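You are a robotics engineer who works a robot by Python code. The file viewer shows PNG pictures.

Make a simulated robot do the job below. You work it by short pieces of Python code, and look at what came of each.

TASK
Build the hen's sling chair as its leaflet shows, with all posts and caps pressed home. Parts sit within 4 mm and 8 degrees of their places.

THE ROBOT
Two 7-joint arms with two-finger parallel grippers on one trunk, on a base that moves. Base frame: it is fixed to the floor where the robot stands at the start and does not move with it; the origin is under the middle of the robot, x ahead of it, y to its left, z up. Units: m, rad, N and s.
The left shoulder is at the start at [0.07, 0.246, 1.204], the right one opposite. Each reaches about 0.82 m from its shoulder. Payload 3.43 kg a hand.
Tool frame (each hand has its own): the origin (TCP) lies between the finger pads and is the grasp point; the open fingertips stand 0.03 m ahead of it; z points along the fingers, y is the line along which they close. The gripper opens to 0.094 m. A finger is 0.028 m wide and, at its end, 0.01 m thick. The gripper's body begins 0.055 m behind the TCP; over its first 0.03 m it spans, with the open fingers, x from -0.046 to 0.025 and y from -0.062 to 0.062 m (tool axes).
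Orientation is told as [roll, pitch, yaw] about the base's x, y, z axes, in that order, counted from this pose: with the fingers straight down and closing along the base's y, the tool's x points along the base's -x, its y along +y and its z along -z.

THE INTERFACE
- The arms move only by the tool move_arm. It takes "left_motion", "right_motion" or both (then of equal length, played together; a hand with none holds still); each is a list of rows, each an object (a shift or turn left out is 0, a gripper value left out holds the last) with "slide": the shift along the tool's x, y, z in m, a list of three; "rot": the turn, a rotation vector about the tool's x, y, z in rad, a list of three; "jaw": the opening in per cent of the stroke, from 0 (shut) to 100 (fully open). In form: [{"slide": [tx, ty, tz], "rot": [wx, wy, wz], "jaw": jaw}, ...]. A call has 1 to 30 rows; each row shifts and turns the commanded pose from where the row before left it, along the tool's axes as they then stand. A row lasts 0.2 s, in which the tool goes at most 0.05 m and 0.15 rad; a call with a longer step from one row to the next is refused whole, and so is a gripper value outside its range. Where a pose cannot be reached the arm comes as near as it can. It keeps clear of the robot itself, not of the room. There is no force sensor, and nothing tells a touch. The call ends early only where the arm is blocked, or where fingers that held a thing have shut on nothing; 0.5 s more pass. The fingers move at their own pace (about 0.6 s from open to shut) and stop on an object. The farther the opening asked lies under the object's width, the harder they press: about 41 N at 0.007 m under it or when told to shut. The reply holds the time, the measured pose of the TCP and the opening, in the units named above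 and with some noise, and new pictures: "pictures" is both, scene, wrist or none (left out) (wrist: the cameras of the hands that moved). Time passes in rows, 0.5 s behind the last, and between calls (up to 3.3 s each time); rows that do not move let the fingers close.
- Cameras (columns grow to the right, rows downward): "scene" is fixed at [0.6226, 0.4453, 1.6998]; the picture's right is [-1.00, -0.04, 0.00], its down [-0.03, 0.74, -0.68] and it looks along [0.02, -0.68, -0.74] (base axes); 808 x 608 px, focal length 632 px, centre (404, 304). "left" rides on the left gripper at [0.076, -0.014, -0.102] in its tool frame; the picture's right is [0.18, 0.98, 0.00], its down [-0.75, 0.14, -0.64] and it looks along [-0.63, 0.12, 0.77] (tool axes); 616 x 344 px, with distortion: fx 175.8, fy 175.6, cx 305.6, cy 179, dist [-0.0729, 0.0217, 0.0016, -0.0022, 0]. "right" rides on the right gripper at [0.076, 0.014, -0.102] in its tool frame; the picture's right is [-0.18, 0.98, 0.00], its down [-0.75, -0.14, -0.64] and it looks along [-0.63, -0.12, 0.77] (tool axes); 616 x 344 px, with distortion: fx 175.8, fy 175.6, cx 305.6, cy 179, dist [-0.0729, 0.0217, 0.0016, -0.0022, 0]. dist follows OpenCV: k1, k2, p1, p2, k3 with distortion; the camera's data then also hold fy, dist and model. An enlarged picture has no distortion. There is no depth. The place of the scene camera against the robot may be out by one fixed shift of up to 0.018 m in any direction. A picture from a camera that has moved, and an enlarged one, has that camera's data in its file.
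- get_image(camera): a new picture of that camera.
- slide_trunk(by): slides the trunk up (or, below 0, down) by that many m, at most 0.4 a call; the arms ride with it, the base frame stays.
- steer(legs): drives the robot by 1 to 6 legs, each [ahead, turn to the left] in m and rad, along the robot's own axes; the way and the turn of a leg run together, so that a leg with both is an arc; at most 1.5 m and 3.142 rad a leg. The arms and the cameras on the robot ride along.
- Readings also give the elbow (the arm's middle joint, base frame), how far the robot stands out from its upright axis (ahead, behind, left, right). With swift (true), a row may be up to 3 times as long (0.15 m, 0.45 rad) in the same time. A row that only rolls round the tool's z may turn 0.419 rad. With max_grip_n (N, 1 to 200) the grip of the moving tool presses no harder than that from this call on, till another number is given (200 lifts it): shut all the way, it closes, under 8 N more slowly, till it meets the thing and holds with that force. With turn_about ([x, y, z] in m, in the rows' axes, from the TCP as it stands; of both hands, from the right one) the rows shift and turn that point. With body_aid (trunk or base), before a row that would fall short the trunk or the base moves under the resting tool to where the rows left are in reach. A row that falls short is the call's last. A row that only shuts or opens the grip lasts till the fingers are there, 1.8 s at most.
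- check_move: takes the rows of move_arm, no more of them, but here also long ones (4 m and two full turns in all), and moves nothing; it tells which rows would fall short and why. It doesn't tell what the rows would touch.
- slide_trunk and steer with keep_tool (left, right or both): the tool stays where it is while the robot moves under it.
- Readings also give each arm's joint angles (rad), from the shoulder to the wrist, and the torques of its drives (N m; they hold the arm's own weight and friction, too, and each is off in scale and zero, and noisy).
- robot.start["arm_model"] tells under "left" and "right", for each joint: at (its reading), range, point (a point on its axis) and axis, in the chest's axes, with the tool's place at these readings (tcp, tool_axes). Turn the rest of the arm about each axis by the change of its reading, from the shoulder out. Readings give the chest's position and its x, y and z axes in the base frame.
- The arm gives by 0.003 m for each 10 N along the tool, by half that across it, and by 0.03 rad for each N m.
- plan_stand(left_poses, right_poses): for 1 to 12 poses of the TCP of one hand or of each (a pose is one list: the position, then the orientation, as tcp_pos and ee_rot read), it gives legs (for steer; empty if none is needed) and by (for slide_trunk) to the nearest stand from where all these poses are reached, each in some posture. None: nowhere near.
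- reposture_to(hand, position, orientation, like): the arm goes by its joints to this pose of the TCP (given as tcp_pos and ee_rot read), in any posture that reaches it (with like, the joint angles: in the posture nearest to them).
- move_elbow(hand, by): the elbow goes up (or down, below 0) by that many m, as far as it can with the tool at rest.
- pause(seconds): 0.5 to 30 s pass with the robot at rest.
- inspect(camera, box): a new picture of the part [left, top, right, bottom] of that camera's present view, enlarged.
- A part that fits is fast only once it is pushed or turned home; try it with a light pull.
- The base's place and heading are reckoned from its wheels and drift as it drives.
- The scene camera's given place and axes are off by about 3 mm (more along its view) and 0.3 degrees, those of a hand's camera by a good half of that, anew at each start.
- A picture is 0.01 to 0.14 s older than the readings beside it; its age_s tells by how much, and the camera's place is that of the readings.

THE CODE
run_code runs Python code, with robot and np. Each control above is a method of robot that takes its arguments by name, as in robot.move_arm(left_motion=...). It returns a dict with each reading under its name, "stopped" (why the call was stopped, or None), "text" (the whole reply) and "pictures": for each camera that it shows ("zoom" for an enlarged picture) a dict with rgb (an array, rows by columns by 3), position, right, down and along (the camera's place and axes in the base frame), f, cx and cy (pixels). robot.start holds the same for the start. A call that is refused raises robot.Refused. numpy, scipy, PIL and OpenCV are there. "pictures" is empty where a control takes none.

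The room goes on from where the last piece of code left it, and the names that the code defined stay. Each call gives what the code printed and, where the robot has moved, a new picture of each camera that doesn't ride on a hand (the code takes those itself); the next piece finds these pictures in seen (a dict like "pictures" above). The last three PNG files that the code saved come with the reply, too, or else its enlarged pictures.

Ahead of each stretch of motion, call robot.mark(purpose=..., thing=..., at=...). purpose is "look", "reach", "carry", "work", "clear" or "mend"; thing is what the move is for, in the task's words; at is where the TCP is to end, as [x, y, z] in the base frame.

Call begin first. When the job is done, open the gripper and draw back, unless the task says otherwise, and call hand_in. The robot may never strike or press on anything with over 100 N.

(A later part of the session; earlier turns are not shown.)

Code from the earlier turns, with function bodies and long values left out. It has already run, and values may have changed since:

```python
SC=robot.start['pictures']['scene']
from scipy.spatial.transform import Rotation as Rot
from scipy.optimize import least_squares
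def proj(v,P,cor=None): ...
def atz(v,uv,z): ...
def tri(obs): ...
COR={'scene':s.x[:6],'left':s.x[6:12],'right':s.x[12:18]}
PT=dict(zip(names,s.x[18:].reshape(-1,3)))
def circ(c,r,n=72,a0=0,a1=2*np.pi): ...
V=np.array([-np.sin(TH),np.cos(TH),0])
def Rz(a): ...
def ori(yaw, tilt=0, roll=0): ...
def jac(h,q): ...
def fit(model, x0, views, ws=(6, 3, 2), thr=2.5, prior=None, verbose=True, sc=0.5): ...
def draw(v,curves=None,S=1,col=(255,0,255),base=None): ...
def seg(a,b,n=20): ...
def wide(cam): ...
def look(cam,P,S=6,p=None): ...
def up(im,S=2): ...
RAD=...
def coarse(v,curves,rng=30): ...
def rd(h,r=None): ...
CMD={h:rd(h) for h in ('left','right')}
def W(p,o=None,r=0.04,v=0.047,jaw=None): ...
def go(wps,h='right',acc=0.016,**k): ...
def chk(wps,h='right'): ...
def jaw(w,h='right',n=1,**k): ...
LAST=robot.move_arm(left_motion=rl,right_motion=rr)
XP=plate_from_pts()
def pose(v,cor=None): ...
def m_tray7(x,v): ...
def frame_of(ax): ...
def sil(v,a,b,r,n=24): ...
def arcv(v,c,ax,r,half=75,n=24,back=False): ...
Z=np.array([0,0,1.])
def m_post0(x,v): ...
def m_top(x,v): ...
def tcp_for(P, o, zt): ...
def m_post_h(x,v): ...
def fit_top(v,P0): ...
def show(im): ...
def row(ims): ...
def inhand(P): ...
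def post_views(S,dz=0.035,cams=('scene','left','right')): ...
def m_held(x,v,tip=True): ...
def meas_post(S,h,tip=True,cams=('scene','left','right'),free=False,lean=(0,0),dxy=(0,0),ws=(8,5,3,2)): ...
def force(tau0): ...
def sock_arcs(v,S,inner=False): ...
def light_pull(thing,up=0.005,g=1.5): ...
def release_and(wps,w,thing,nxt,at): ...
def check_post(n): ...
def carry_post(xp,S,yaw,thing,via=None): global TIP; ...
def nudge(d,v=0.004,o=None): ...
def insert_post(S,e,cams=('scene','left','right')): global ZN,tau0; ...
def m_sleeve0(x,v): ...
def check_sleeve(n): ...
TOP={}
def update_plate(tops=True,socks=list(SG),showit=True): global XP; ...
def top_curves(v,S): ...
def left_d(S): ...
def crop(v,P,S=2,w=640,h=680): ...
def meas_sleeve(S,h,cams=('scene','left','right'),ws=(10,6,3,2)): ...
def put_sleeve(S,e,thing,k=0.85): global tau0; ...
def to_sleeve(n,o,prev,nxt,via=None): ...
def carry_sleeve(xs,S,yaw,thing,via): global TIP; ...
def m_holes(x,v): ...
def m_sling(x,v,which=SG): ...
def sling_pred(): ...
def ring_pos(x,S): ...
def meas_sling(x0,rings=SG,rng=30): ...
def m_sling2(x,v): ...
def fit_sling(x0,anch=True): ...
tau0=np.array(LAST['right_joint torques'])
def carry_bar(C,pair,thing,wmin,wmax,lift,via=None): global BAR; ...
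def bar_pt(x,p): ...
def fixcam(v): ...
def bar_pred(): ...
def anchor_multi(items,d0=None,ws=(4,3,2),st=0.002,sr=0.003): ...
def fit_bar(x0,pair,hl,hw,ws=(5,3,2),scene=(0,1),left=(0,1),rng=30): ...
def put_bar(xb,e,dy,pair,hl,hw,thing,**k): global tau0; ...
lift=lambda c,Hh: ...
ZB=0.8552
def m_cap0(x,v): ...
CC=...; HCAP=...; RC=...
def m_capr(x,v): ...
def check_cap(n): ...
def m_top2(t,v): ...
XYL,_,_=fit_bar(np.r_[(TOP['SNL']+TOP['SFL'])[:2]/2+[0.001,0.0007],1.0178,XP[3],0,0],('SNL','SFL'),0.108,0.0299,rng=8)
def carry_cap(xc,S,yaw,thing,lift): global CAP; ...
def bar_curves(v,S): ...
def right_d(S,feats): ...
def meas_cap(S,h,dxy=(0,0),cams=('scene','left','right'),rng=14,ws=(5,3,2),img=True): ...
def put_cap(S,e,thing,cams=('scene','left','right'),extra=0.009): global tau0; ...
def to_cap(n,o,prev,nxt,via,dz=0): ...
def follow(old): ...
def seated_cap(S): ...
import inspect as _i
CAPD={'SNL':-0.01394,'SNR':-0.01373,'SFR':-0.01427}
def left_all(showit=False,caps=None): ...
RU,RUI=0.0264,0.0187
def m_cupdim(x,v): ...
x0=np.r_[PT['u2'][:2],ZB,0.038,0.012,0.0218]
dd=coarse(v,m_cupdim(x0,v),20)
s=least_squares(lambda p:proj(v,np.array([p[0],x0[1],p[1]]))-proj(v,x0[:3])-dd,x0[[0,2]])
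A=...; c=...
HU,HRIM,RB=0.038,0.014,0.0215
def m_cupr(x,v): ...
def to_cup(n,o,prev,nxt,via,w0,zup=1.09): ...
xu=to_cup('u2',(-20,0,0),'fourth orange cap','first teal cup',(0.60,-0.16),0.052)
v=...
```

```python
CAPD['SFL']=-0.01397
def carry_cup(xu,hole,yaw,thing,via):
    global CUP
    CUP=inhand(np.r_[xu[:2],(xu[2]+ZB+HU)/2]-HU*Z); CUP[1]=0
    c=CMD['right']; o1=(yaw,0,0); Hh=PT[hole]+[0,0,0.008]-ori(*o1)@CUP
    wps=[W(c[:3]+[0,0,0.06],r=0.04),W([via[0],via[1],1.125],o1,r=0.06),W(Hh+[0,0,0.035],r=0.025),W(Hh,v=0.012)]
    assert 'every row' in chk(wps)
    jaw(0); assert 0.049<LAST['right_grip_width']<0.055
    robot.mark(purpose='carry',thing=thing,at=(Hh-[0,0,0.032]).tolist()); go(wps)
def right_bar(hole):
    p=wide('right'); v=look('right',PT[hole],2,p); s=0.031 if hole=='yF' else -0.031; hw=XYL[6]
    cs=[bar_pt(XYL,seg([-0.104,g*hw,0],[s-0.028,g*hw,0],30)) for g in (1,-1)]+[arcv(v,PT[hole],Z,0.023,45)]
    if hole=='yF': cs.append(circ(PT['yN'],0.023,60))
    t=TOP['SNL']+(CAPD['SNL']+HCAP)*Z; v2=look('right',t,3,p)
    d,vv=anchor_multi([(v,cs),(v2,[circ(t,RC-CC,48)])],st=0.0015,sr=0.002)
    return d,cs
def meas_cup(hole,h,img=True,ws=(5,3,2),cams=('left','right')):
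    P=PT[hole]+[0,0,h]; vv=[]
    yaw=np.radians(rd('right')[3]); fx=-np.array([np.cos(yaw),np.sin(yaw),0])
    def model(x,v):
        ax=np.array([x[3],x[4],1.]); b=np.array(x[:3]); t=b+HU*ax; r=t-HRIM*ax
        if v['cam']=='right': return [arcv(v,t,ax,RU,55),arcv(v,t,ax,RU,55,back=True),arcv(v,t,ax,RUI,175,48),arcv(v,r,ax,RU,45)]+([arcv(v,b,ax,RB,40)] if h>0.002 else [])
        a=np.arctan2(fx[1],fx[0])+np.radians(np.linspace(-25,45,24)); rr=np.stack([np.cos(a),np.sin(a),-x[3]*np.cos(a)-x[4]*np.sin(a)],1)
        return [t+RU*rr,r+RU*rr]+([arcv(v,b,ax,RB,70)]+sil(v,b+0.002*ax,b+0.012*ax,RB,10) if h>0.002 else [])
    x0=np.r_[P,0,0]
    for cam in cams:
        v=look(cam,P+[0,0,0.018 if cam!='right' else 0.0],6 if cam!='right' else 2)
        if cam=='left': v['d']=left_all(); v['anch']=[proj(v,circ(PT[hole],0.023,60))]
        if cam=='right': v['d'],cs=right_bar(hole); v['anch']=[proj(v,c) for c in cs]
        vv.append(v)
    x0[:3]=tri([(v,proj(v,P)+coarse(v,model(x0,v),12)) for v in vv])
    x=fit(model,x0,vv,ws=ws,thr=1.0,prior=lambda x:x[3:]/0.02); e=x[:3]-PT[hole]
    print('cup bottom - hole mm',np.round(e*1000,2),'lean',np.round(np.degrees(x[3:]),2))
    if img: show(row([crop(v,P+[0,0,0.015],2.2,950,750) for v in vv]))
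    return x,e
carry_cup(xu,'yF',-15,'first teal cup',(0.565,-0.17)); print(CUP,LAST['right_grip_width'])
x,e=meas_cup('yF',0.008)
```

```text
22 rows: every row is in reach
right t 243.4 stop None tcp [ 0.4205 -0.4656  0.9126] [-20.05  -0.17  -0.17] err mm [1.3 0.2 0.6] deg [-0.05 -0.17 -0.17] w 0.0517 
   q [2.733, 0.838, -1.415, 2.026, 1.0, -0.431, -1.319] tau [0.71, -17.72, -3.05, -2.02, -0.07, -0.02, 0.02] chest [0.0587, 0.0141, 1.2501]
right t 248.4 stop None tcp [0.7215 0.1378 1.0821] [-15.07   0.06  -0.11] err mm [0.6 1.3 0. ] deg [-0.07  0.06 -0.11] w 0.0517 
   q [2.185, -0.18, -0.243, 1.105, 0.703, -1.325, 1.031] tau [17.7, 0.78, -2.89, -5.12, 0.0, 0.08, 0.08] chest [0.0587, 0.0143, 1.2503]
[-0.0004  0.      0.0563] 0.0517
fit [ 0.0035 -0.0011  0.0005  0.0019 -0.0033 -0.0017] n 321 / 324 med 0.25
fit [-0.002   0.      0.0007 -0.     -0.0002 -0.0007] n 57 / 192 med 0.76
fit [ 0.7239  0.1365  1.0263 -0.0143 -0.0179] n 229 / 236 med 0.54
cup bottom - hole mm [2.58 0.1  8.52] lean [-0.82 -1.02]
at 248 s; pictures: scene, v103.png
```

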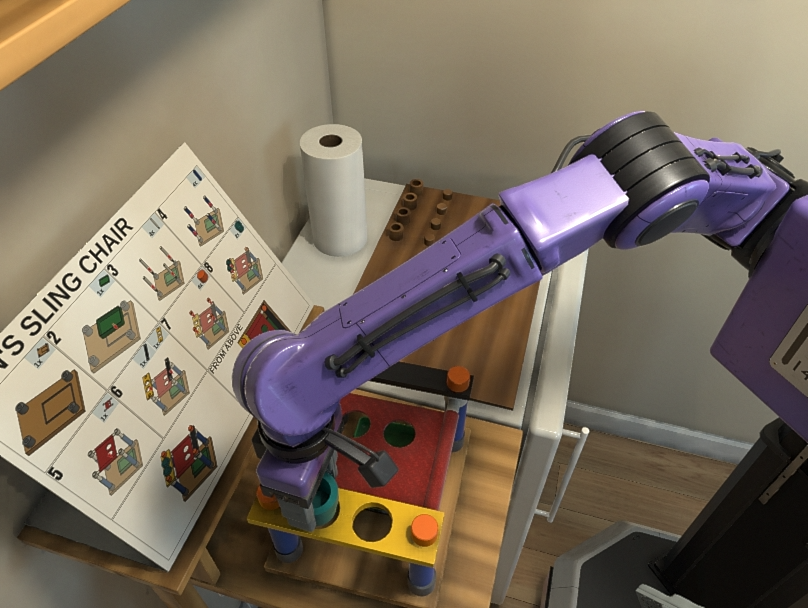

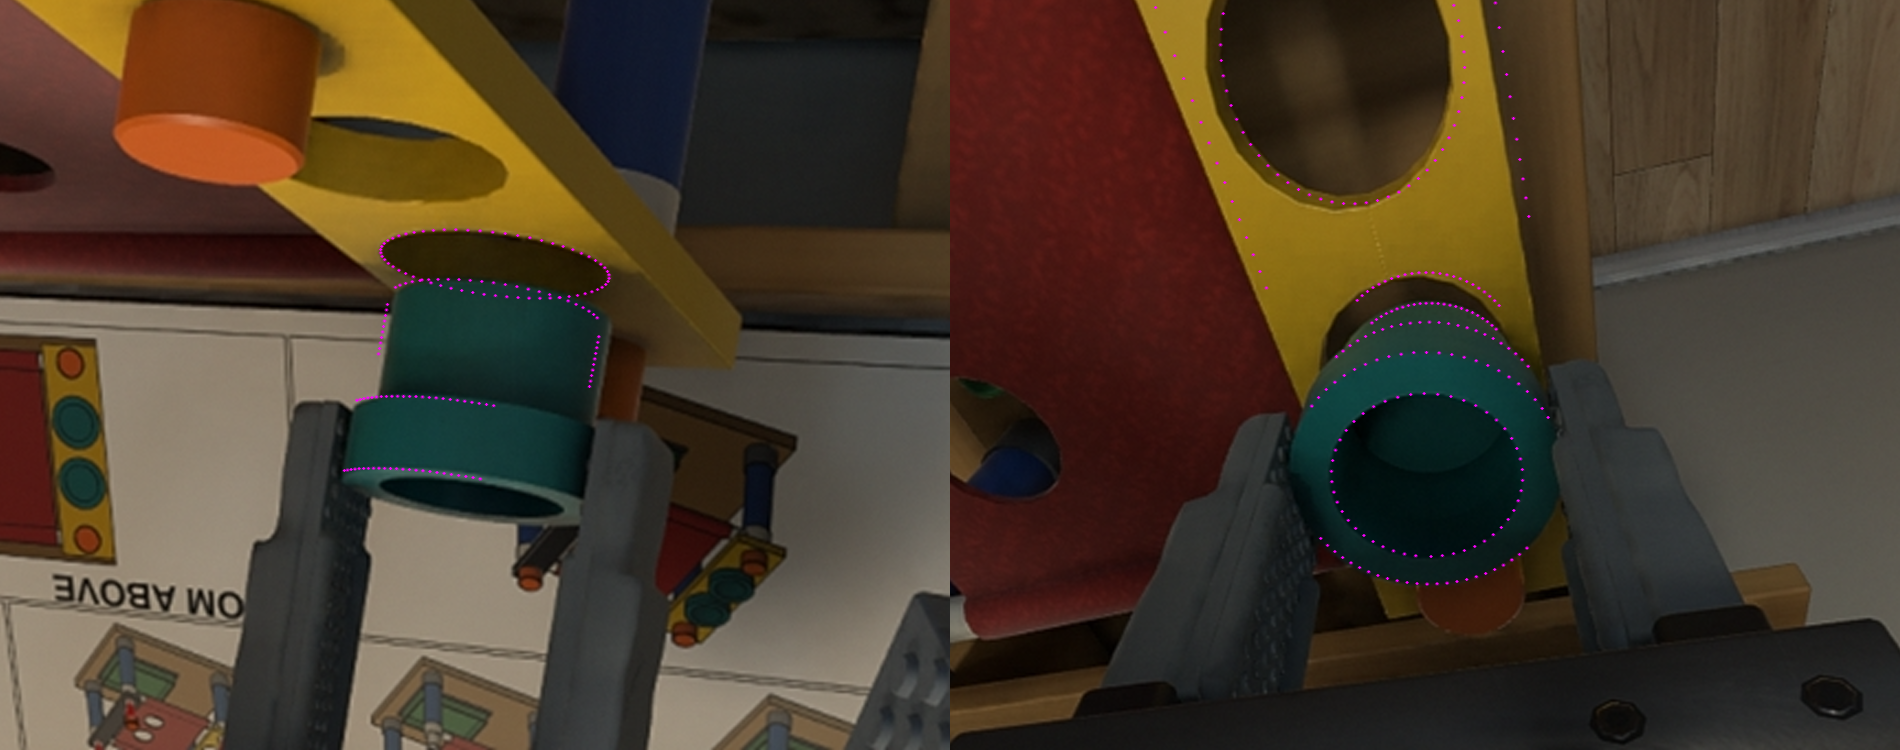

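```python
def right_bar(hole):
    p=wide('right'); s=0.031 if hole=='yF' else -0.031; hw=XYL[6]
    v=look('right',bar_pt(XYL,[s-0.035,0,0]),1.7,p); v['d']=np.zeros(6)
    cs=[bar_pt(XYL,seg([s-0.07,g*hw,0],[s-0.012,g*hw,0],30)) for g in (1,-1)]+[arcv(v,PT[hole],Z,0.023,50)]
    if hole=='yF': cs.append(circ(PT['yN'],0.0231,60))
    else: cs.append(circ(TOP['SNL']+(CAPD['SNL']+HCAP)*Z-CC*Z,RC,48))
    Rm,t=pose(v); P=np.vstack(cs).mean(0); uv=proj(v,P)+coarse(v,cs,12)
    s=least_squares(lambda x:np.r_[(proj(v,P,{'right':COR['right']+x})-uv)/0.3,x[:3]/0.002,x[3:]/0.002],np.zeros(6),x_scale=0.001)
    def model(x,v):
        Rd=Rot.from_rotvec(x[3:]).as_matrix(); return [((((c-t)@Rm)-x[:3])@Rd)@Rm.T+t for c in cs]
    return fit(model,s.x,[v],ws=(3,2,2),thr=1.2,prior=lambda x:np.r_[x[:3]/0.0015,x[3:]/0.002]),cs
x,e=meas_cup('yF',0.008)
```

```text
fit [ 0.0035 -0.0011  0.0005  0.0019 -0.0033 -0.0017] n 323 / 324 med 0.24
fit [ 0.0004 -0.001   0.001   0.     -0.0004  0.001 ] n 144 / 144 med 0.11
fit [ 0.7238  0.1387  1.026  -0.0086 -0.0115] n 236 / 236 med 0.31
cup bottom - hole mm [2.47 2.31 8.28] lean [-0.49 -0.66]
at 248 s; pictures: v104.png
```

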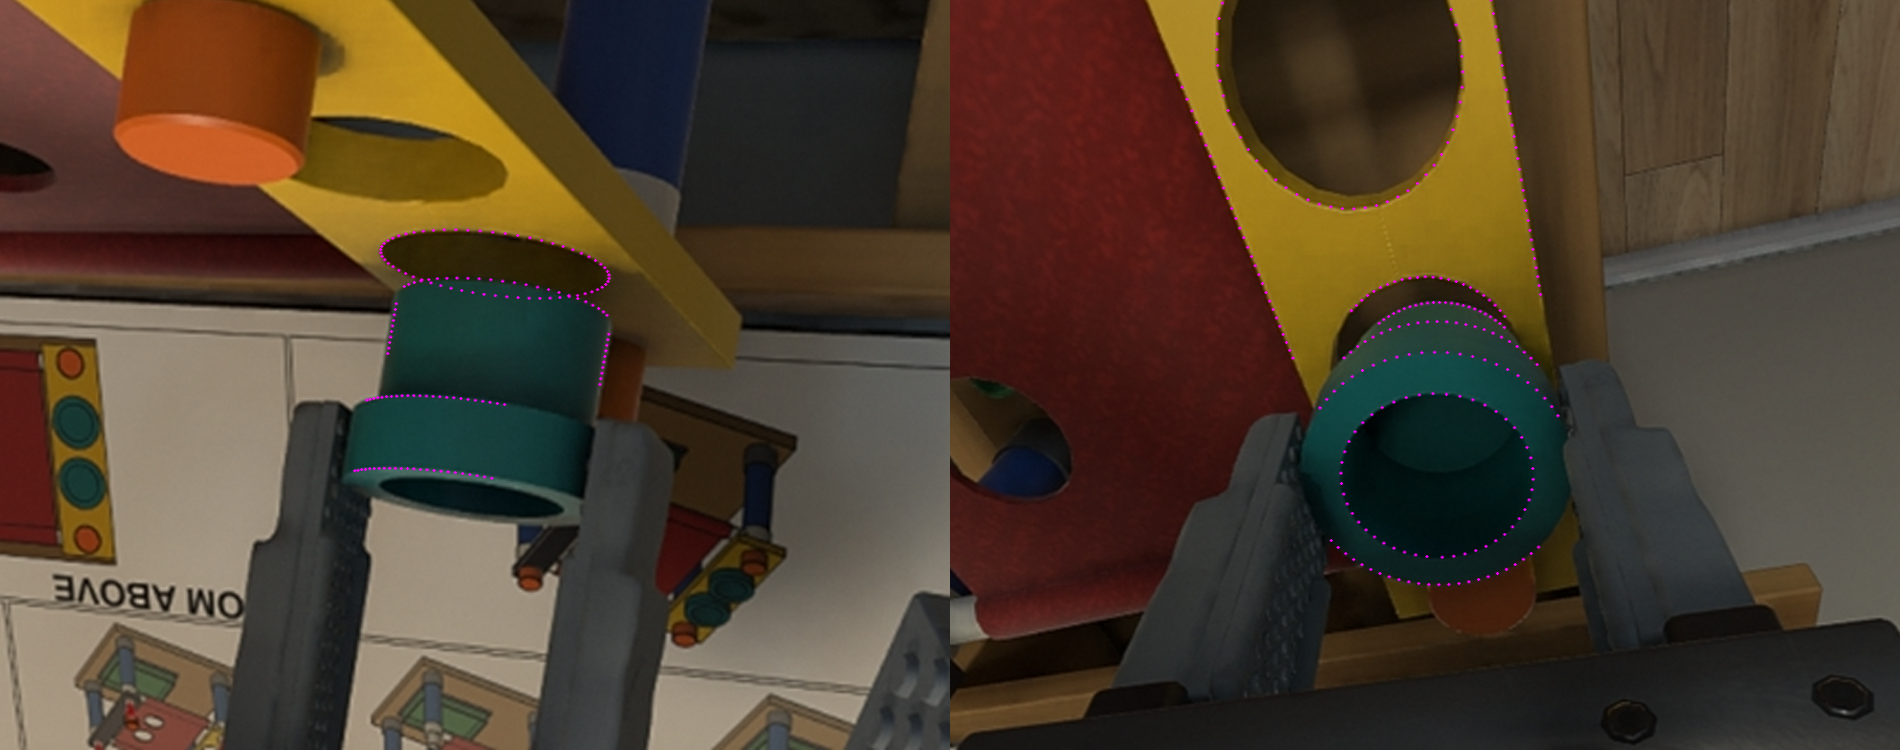

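```python
def start_cup(hole,dxy,h,thing):
    global tau0
    tau0=np.array(LAST['right_joint torques']); c=CMD['right'][:3].copy()
    robot.mark(purpose='carry',thing=thing,at=(c+[dxy[0],dxy[1],-h-0.024]).tolist())
    go([W(c+[dxy[0],dxy[1],-(h-0.0035)],r=0.001,v=0.003),W(c+[dxy[0],dxy[1],-h-0.004],v=0.003)]); print('F',force(tau0))
    return meas_cup(hole,-0.005)
x,e=start_cup('yF',(-0.0018,-0.0014),e[2],'first teal cup')
```

```text
right t 250.0 stop None tcp [0.7177 0.1355 1.0699] [-15.07   0.06  -0.06] err mm [-1.4  0.4  0.1] deg [-0.07  0.06 -0.06] w 0.0517 
   q [2.18, -0.187, -0.239, 1.136, 0.696, -1.281, 1.012] tau [18.34, -0.21, -2.6, -4.58, 0.11, 0.1, 0.01] chest [0.0588, 0.0144, 1.2503]
F [-6.  -1.5  1.3]
fit [ 0.0035 -0.0012  0.0003  0.0014 -0.0032 -0.0017] n 321 / 324 med 0.22
fit [ 0.0003  0.0003 -0.0005 -0.0002 -0.0003  0.0009] n 144 / 144 med 0.13
fit [ 0.7206  0.1376  1.0136 -0.0143 -0.0052] n 168 / 168 med 0.15
cup bottom - hole mm [-0.77  1.17 -4.17] lean [-0.82 -0.3 ]
at 250 s; pictures: scene, v105.png
```

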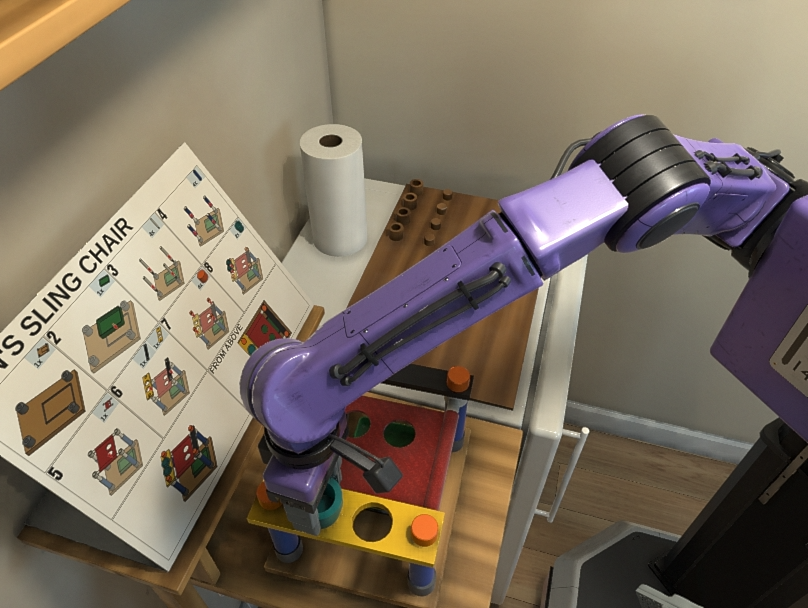

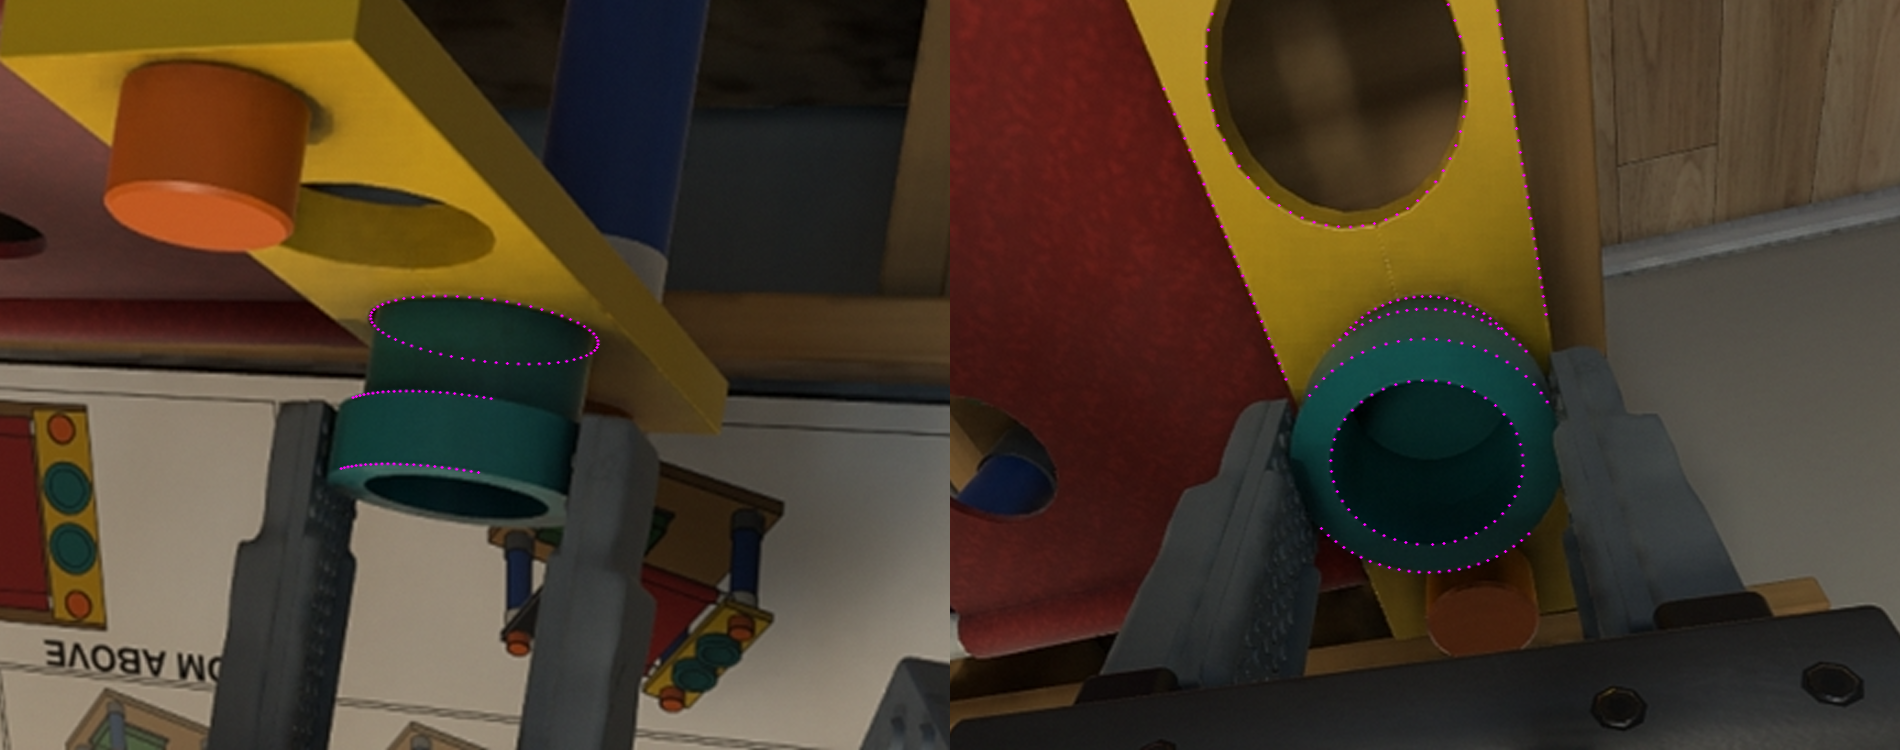

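```python
print(nudge([0.0007,-0.0007,-(0.024+e[2])-0.0003],v=0.005)); print('F',force(tau0))
x,e=meas_cup('yF',-0.024)
```

```text
right t 251.5 stop None tcp [0.7208 0.1344 1.0504] [-15.07   0.06  -0.06] err mm [ 1.  -0.   0.7] deg [-0.07  0.06 -0.06] w 0.0517 
   q [2.142, -0.182, -0.241, 1.127, 0.688, -1.244, 0.995] tau [16.28, 0.8, -2.24, -4.51, 0.15, -0.1, 0.1] chest [0.0584, 0.0143, 1.2503]
[ 0.0031 -0.0011 -0.0195]
F [ 0.5  0.7 -2.2]
fit [ 0.0035 -0.0012  0.0003  0.0016 -0.0032 -0.0017] n 318 / 324 med 0.23
fit [ 0.0007  0.0005  0.0009 -0.0004 -0.0005  0.0009] n 144 / 144 med 0.17
fit [ 0.7232  0.1365  0.9949 -0.0194 -0.0071] n 168 / 168 med 0.19
cup bottom - hole mm [  1.85   0.1  -22.87] lean [-1.11 -0.41]
at 251 s; pictures: scene, v106.png
```

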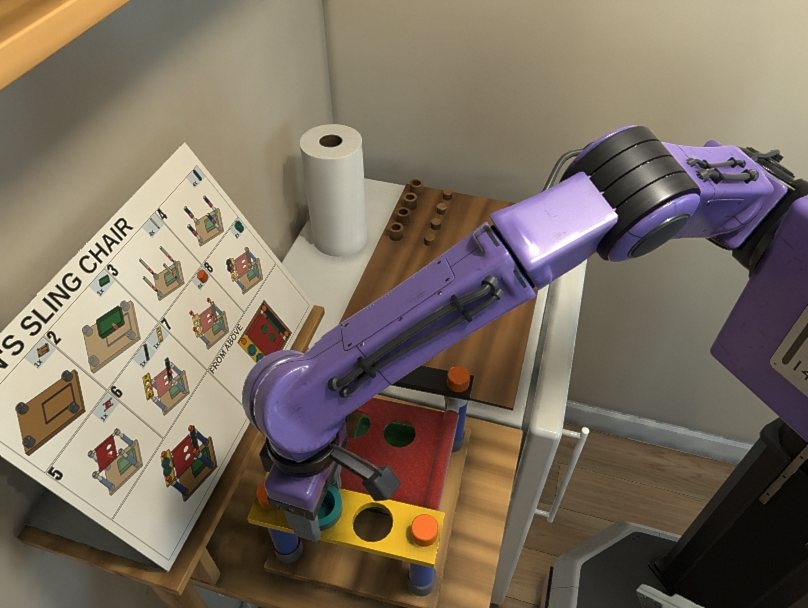

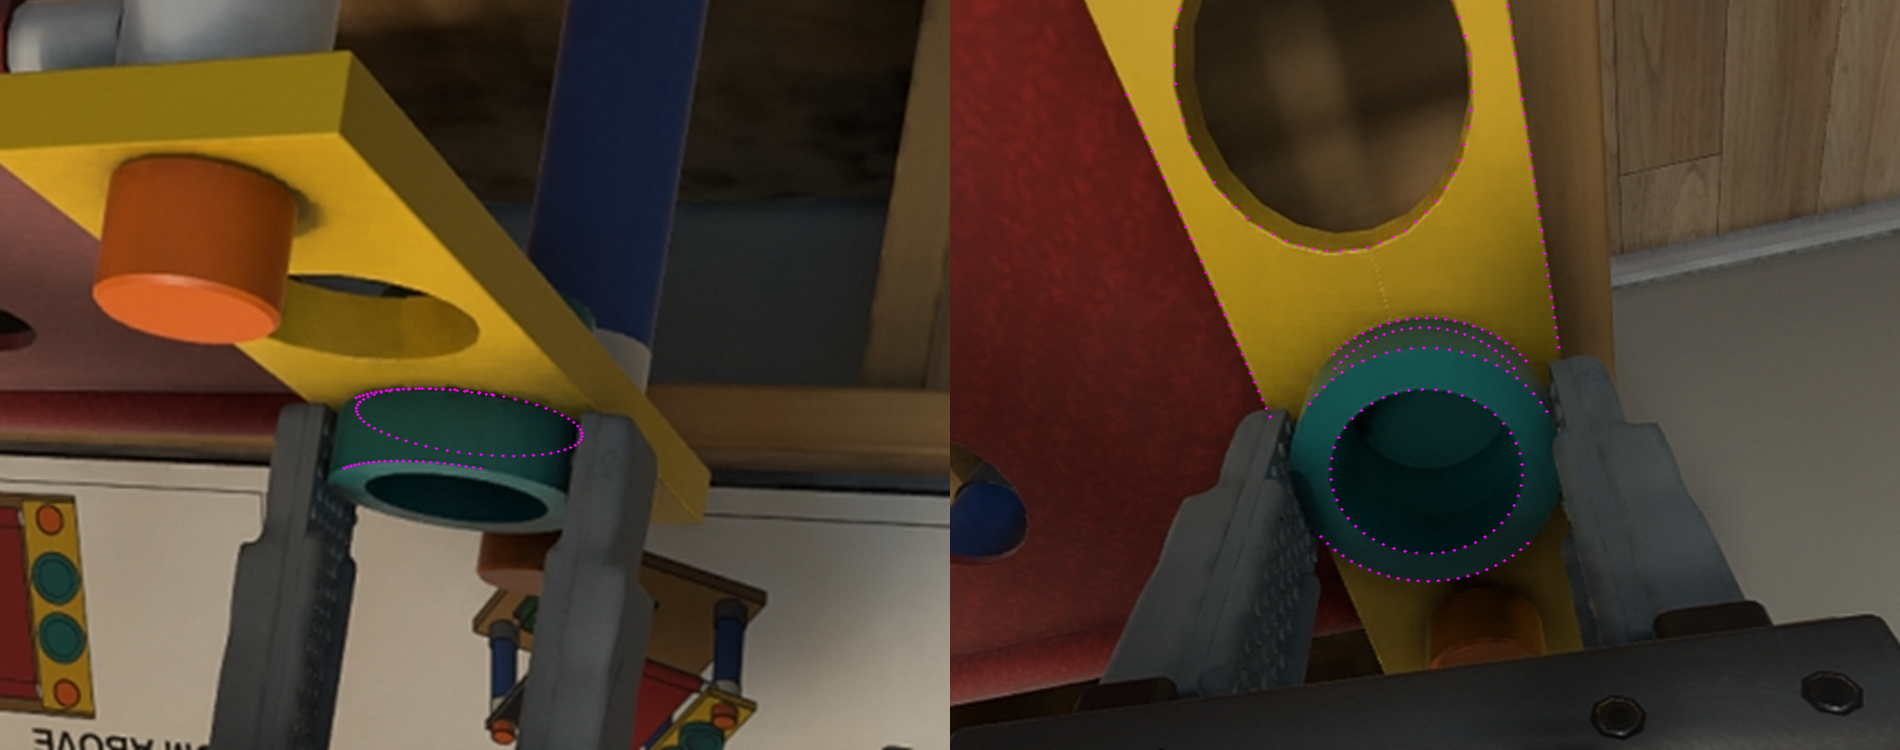

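```python
PT['u1']=PT['u1']+[0,-0.001,0]
xu=to_cup('u1',(-22,0,0),'first teal cup','second teal cup',(0.575,-0.17),0.074)
def seated_cup(hole):
    P=PT[hole]+[0,0,0.007]; vv=[look('scene',P,6),look('left',P,6)]; vv[1]['d']=left_all()
    def model(x,v):
        r=np.array(x[:3]); ax=np.array([x[3],x[4],1]); t=r+HRIM*ax
        return [arcv(v,t,ax,x[5],179,60),arcv(v,t,ax,x[6],179,48),arcv(v,r,ax,x[5],60)]
    x=fit(model,np.r_[PT[hole],0,0,RU,RUI],vv,ws=(8,5,3,2),thr=1); print(hole,'rim underside - hole',np.round((x[:3]-PT[hole])*1000,2),np.round(np.degrees(x[3:5]),2))
    return row([crop(v,P,1.5 if v['cam']=='scene' else 3,480,480) for v in vv])
show(seated_cup('yF'))
n='yN'; v=look('scene',PT[n],6); x=fit(lambda x,v:[circ([x[0],x[1],PT[n][2]],x[2],72)],np.r_[PT[n][:2],0.023],[v],ws=(6,4,3,2),thr=1); dN=x[:2]-PT[n][:2]; print(n,np.round(dN*1000,2),x[2])
```

```text
24 rows: every row is in reach
right t 252.0 stop None tcp [0.7209 0.1353 1.0486] [-15.07   0.06  -0.11] err mm [ 1.1  0.9 -1.1] deg [-0.07  0.06 -0.11] w 0.0735 
   q [2.138, -0.182, -0.241, 1.126, 0.688, -1.243, 0.995] tau [18.59, -0.3, -2.89, -4.66, 0.01, 0.12, 0.03] chest [0.0589, 0.0145, 1.2502]
right t 257.5 stop None tcp [ 0.3938 -0.5567  0.9134] [-22.06   0.06  -0.06] err mm [-0.2 -1.3  1.4] deg [-0.06  0.06 -0.06] w 0.0735 
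   q [2.62, 0.997, -1.55, 1.749, 1.157, -0.724, -1.314] tau [-0.74, -17.91, -4.43, -2.51, -0.01, 0.11, 0.05] chest [0.0585, 0.0144, 1.2502]
fit [ 0.6696  0.0396  0.894  -0.1937] n 170 / 180 med 0.55
plate moved mm [ 0.01 -0.01  0.  ] deg -0.001
fit [ 0.3951 -0.5558  0.8934] n 156 / 156 med 0.16
cup - expected mm [ 1.1 -0.4  0.2] in tool [-0.9  1.3 20. ]
fit [ 0.0033 -0.0011  0.0004  0.0019 -0.0031 -0.0014] n 318 / 324 med 0.23
fit [ 0.7217  0.1354  1.0179  0.0025 -0.0013  0.0265  0.0188] n 264 / 264 med 0.13
yF rim underside - hole [ 0.35 -0.97  0.12] [ 0.14 -0.08]
fit [0.6598 0.1474 0.0231] n 72 / 72 med 0.36
yN [-0.77 -1.05] 0.023117884900643093
at 257 s; pictures: scene, v107.png, v108.png
```

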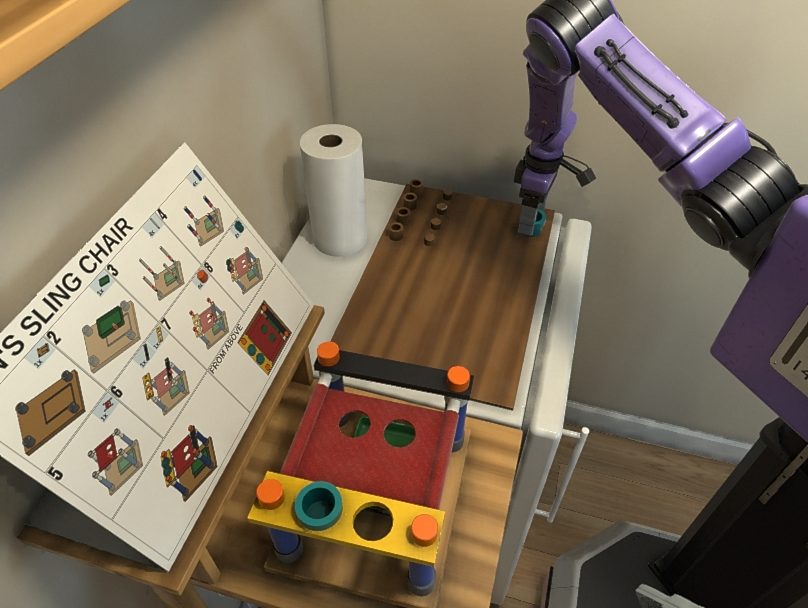

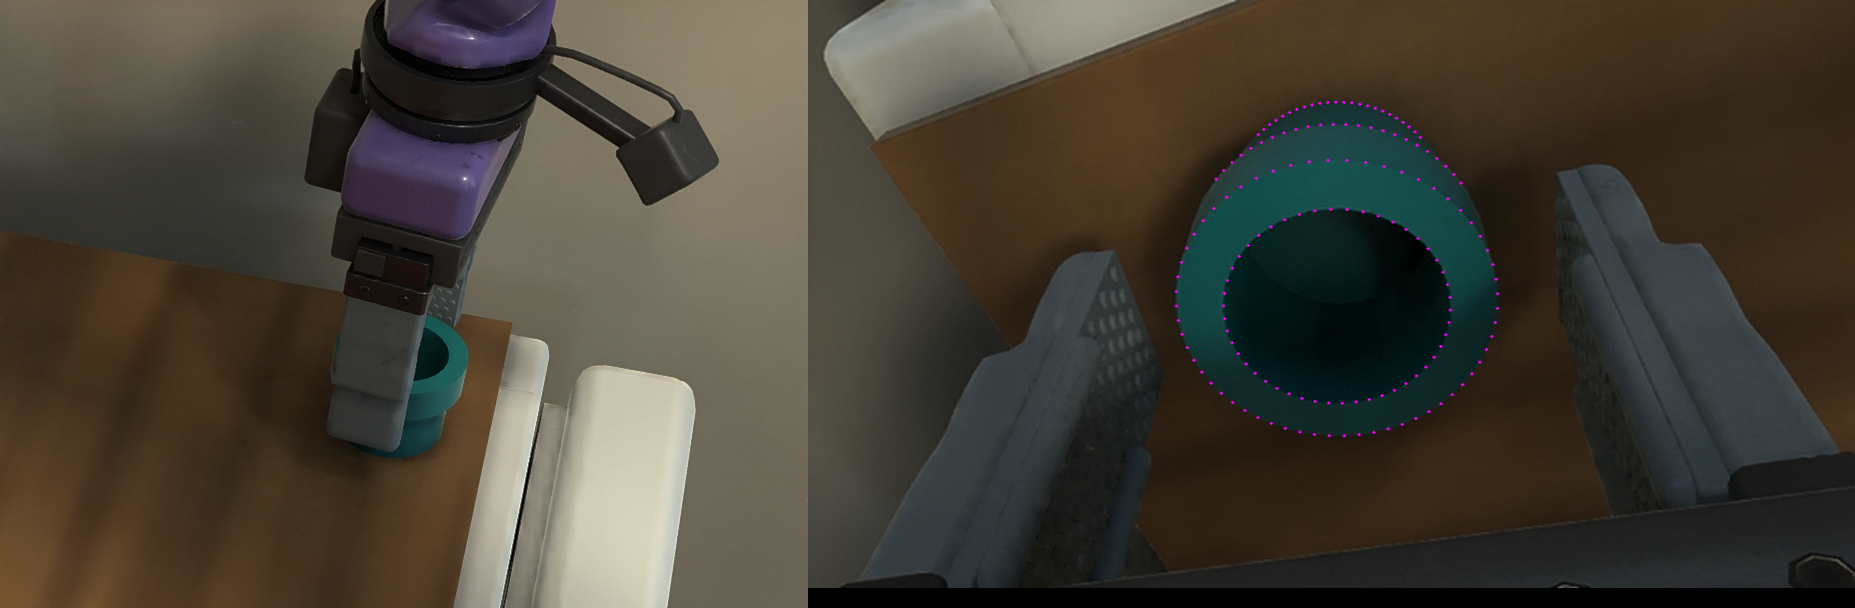

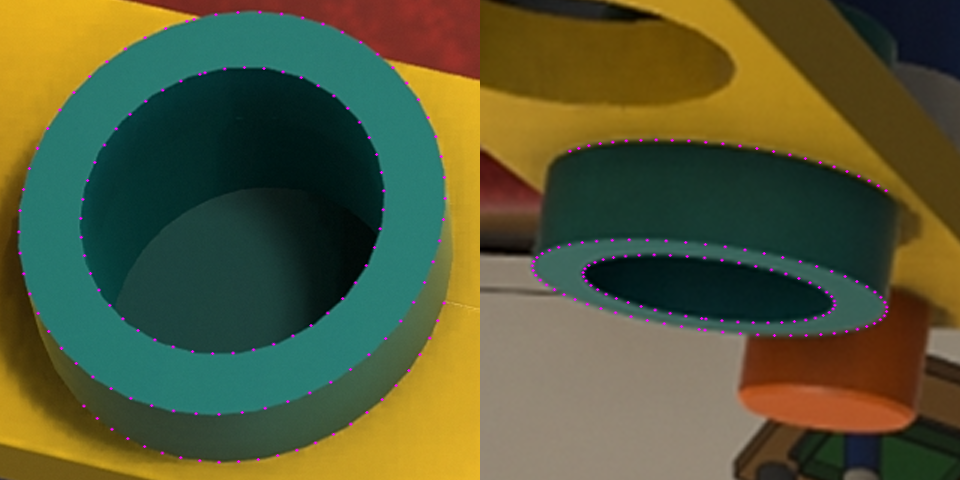

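```python
RU,RUI=0.0265,0.0188
v=look('scene',XYL[:3],3); hw=XYL[6]
def m_bar(x,v):
    X=XYL.copy(); X[:2]=x[:2]; X[3]=x[2]
    return [bar_pt(X,q) for q in [seg([-0.1,hw,0],[0.1,hw,0],60),seg([-0.07,-hw,0],[0.0,-hw,0],30),seg([-0.108,-hw+0.003,0],[-0.108,hw-0.003,0],20),circ([-0.031,0,0],0.0231,60)]]
xb=fit(m_bar,np.r_[XYL[:2]+dN,XYL[3]],[v],ws=(4,3,2),thr=1.2); print((xb[:2]-XYL[:2])*1000,np.degrees(xb[2]-XYL[3]))
XYL[:2]=xb[:2]; XYL[3]=xb[2]; PT['yN']=bar_pt(XYL,np.array([-0.031,0,0])); PT['yF']=bar_pt(XYL,np.array([0.031,0,0])); print(PT['yN'],PT['yF'])
assert np.linalg.norm(PT['yN'][:2]-x[:2])<0.0005
carry_cup(xu,'yN',-13,'second teal cup',(0.54,-0.19)); print(CUP,LAST['right_grip_width'])
x,e=meas_cup('yN',0.008)
```

```text
fit [ 0.6901  0.1415 -0.1926] n 170 / 170 med 0.1
[-0.8136 -0.8858] 0.15541869311205683
[0.6597 0.1475 1.0178] [0.7206 0.1356 1.0178]
23 rows: every row is in reach
right t 258.4 stop None tcp [ 0.3939 -0.5567  0.9132] [-22.06   0.06  -0.11] err mm [-0.1 -1.3  1.2] deg [-0.06  0.06 -0.11] w 0.0516 
   q [2.62, 0.997, -1.548, 1.749, 1.155, -0.723, -1.312] tau [-1.02, -18.7, -4.17, -2.26, -0.01, 0.1, 0.07] chest [0.0583, 0.0144, 1.2502]
right t 264.0 stop None tcp [0.6591 0.1494 1.084 ] [-13.18   0.11  -0.34] err mm [0.2 1.7 0.1] deg [-0.18  0.11 -0.34] w 0.0516 
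   q [2.374, -0.213, -0.08, 1.391, 0.562, -1.169, 1.045] tau [16.07, 1.49, -2.16, -4.63, -0.03, 0.12, 0.01] chest [0.0586, 0.0152, 1.2499]
[-0.0008  0.      0.0581] 0.0516
fit [ 0.0036 -0.0012  0.0004  0.0014 -0.0033 -0.0018] n 316 / 324 med 0.21
fit [ 0.0006 -0.0007  0.0002  0.0003 -0.0003  0.0006] n 132 / 132 med 0.21
fit [ 0.6602  0.1503  1.026  -0.0032 -0.0067] n 234 / 236 med 0.23
cup bottom - hole mm [0.54 2.8  8.22] lean [-0.19 -0.38]
at 264 s; pictures: scene, v109.png
```

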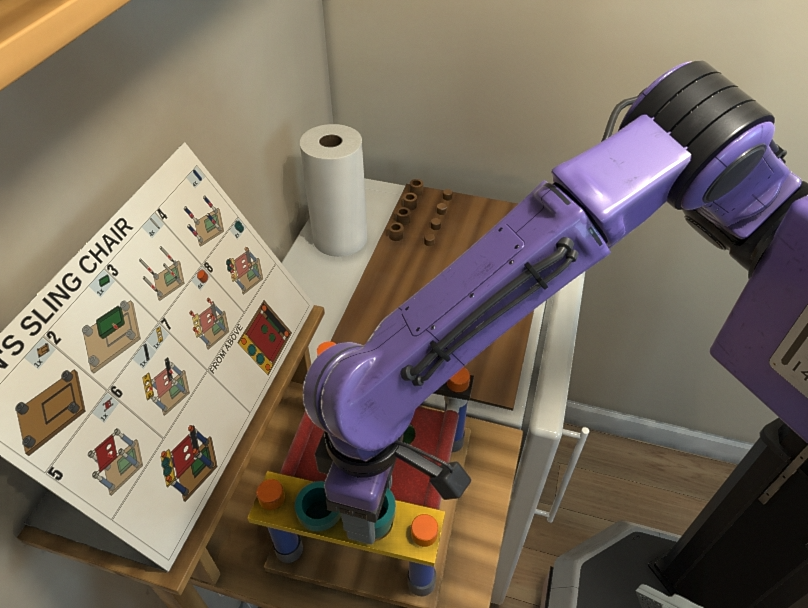

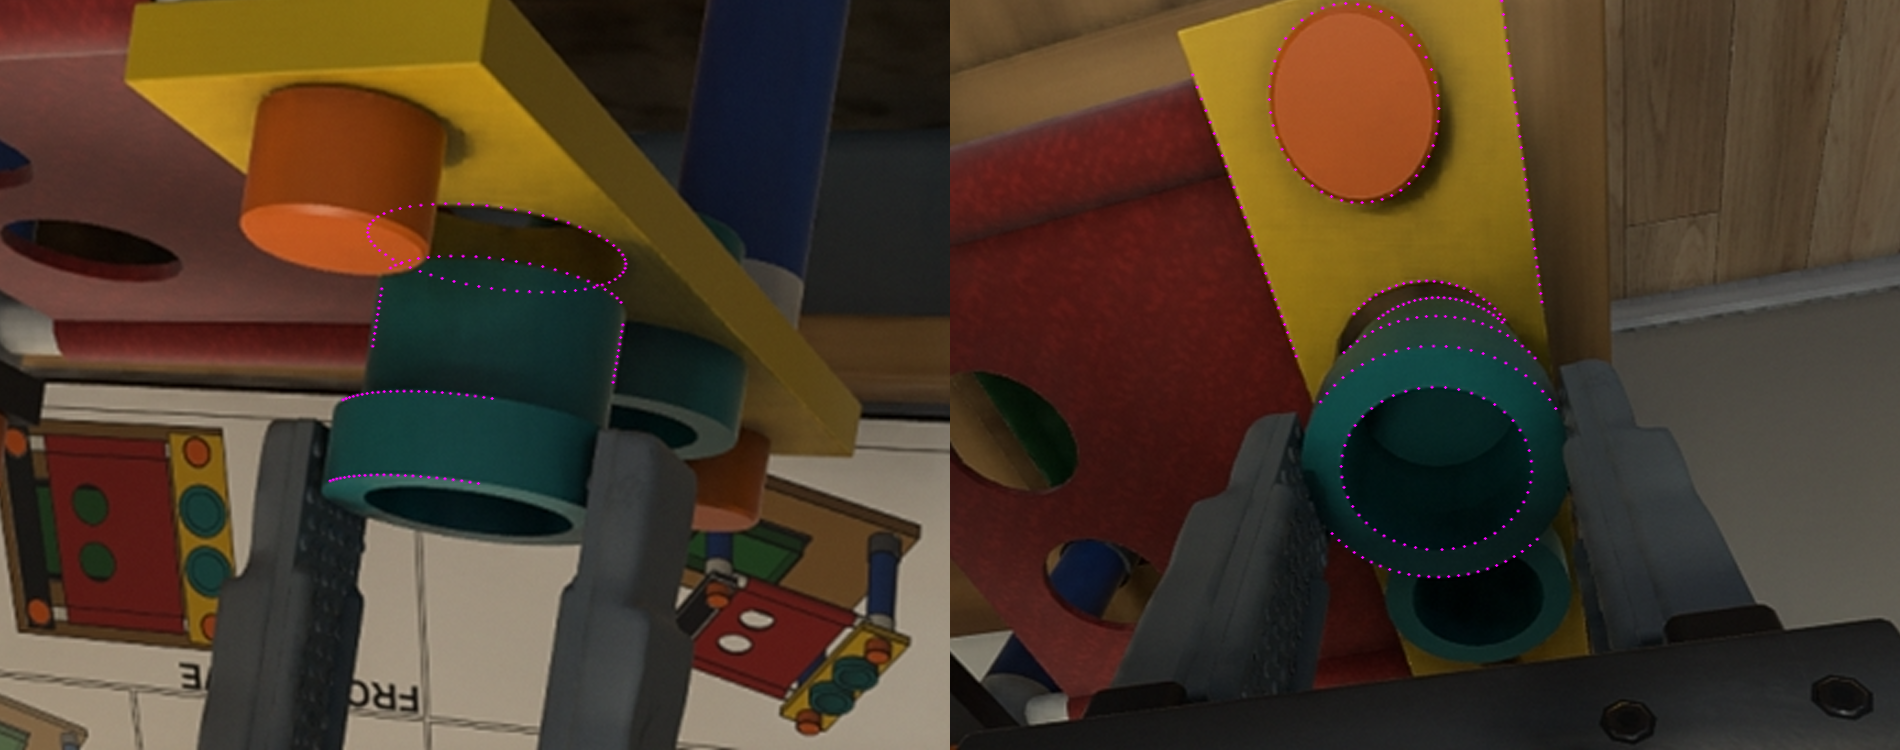

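```python
x,e=start_cup('yN',(-0.0002,-0.0017),e[2],'second teal cup')
assert e[2]<-0.003 and np.hypot(*e[:2])<0.0018
print(nudge([-0.4*e[0],-0.5*e[1],-(0.024+e[2])-0.0008],v=0.005)); print('F',force(tau0))
x,e=meas_cup('yN',-0.024)
```

```text
right t 265.4 stop None tcp [0.6597 0.1474 1.0705] [-13.12   0.11  -0.34] err mm [ 1.   1.4 -1.2] deg [-0.12  0.11 -0.34] w 0.0516 
   q [2.351, -0.211, -0.082, 1.4, 0.555, -1.133, 1.026] tau [15.99, 1.38, -2.42, -4.65, -0.08, 0.14, 0.03] chest [0.0587, 0.0153, 1.2499]
F [ 0.4  0.1 -0.3]
fit [ 0.0034 -0.0013  0.0003  0.0014 -0.0032 -0.0017] n 318 / 324 med 0.22
fit [ 0.0006  0.0004  0.0005  0.0001 -0.0001  0.0007] n 132 / 132 med 0.18
fit [ 0.6608  0.1479  1.0121 -0.0039 -0.0005] n 168 / 168 med 0.09
cup bottom - hole mm [ 1.11  0.42 -5.74] lean [-0.22 -0.03]
right t 266.7 stop None tcp [0.6585 0.146  1.053 ] [-13.18   0.11  -0.34] err mm [0.3 0.3 0.4] deg [-0.18  0.11 -0.34] w 0.0516 
   q [2.316, -0.213, -0.084, 1.403, 0.546, -1.089, 1.011] tau [16.23, 1.26, -2.48, -4.3, -0.03, 0.2, 0.03] chest [0.0586, 0.0152, 1.2499]
[-0.0012 -0.0014 -0.0175]
F [-1.7 -1.1  0.2]
fit [ 0.0035 -0.0012  0.0003  0.0015 -0.0032 -0.0017] n 320 / 324 med 0.21
fit [ 0.0012 -0.0009 -0.001   0.0003 -0.0006  0.0007] n 131 / 132 med 0.15
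fit [ 0.6604  0.1476  0.9941 -0.0048 -0.0009] n 159 / 168 med 0.08
cup bottom - hole mm [  0.7    0.17 -23.75] lean [-0.28 -0.05]
at 267 s; pictures: scene, v110.png, v111.png
```

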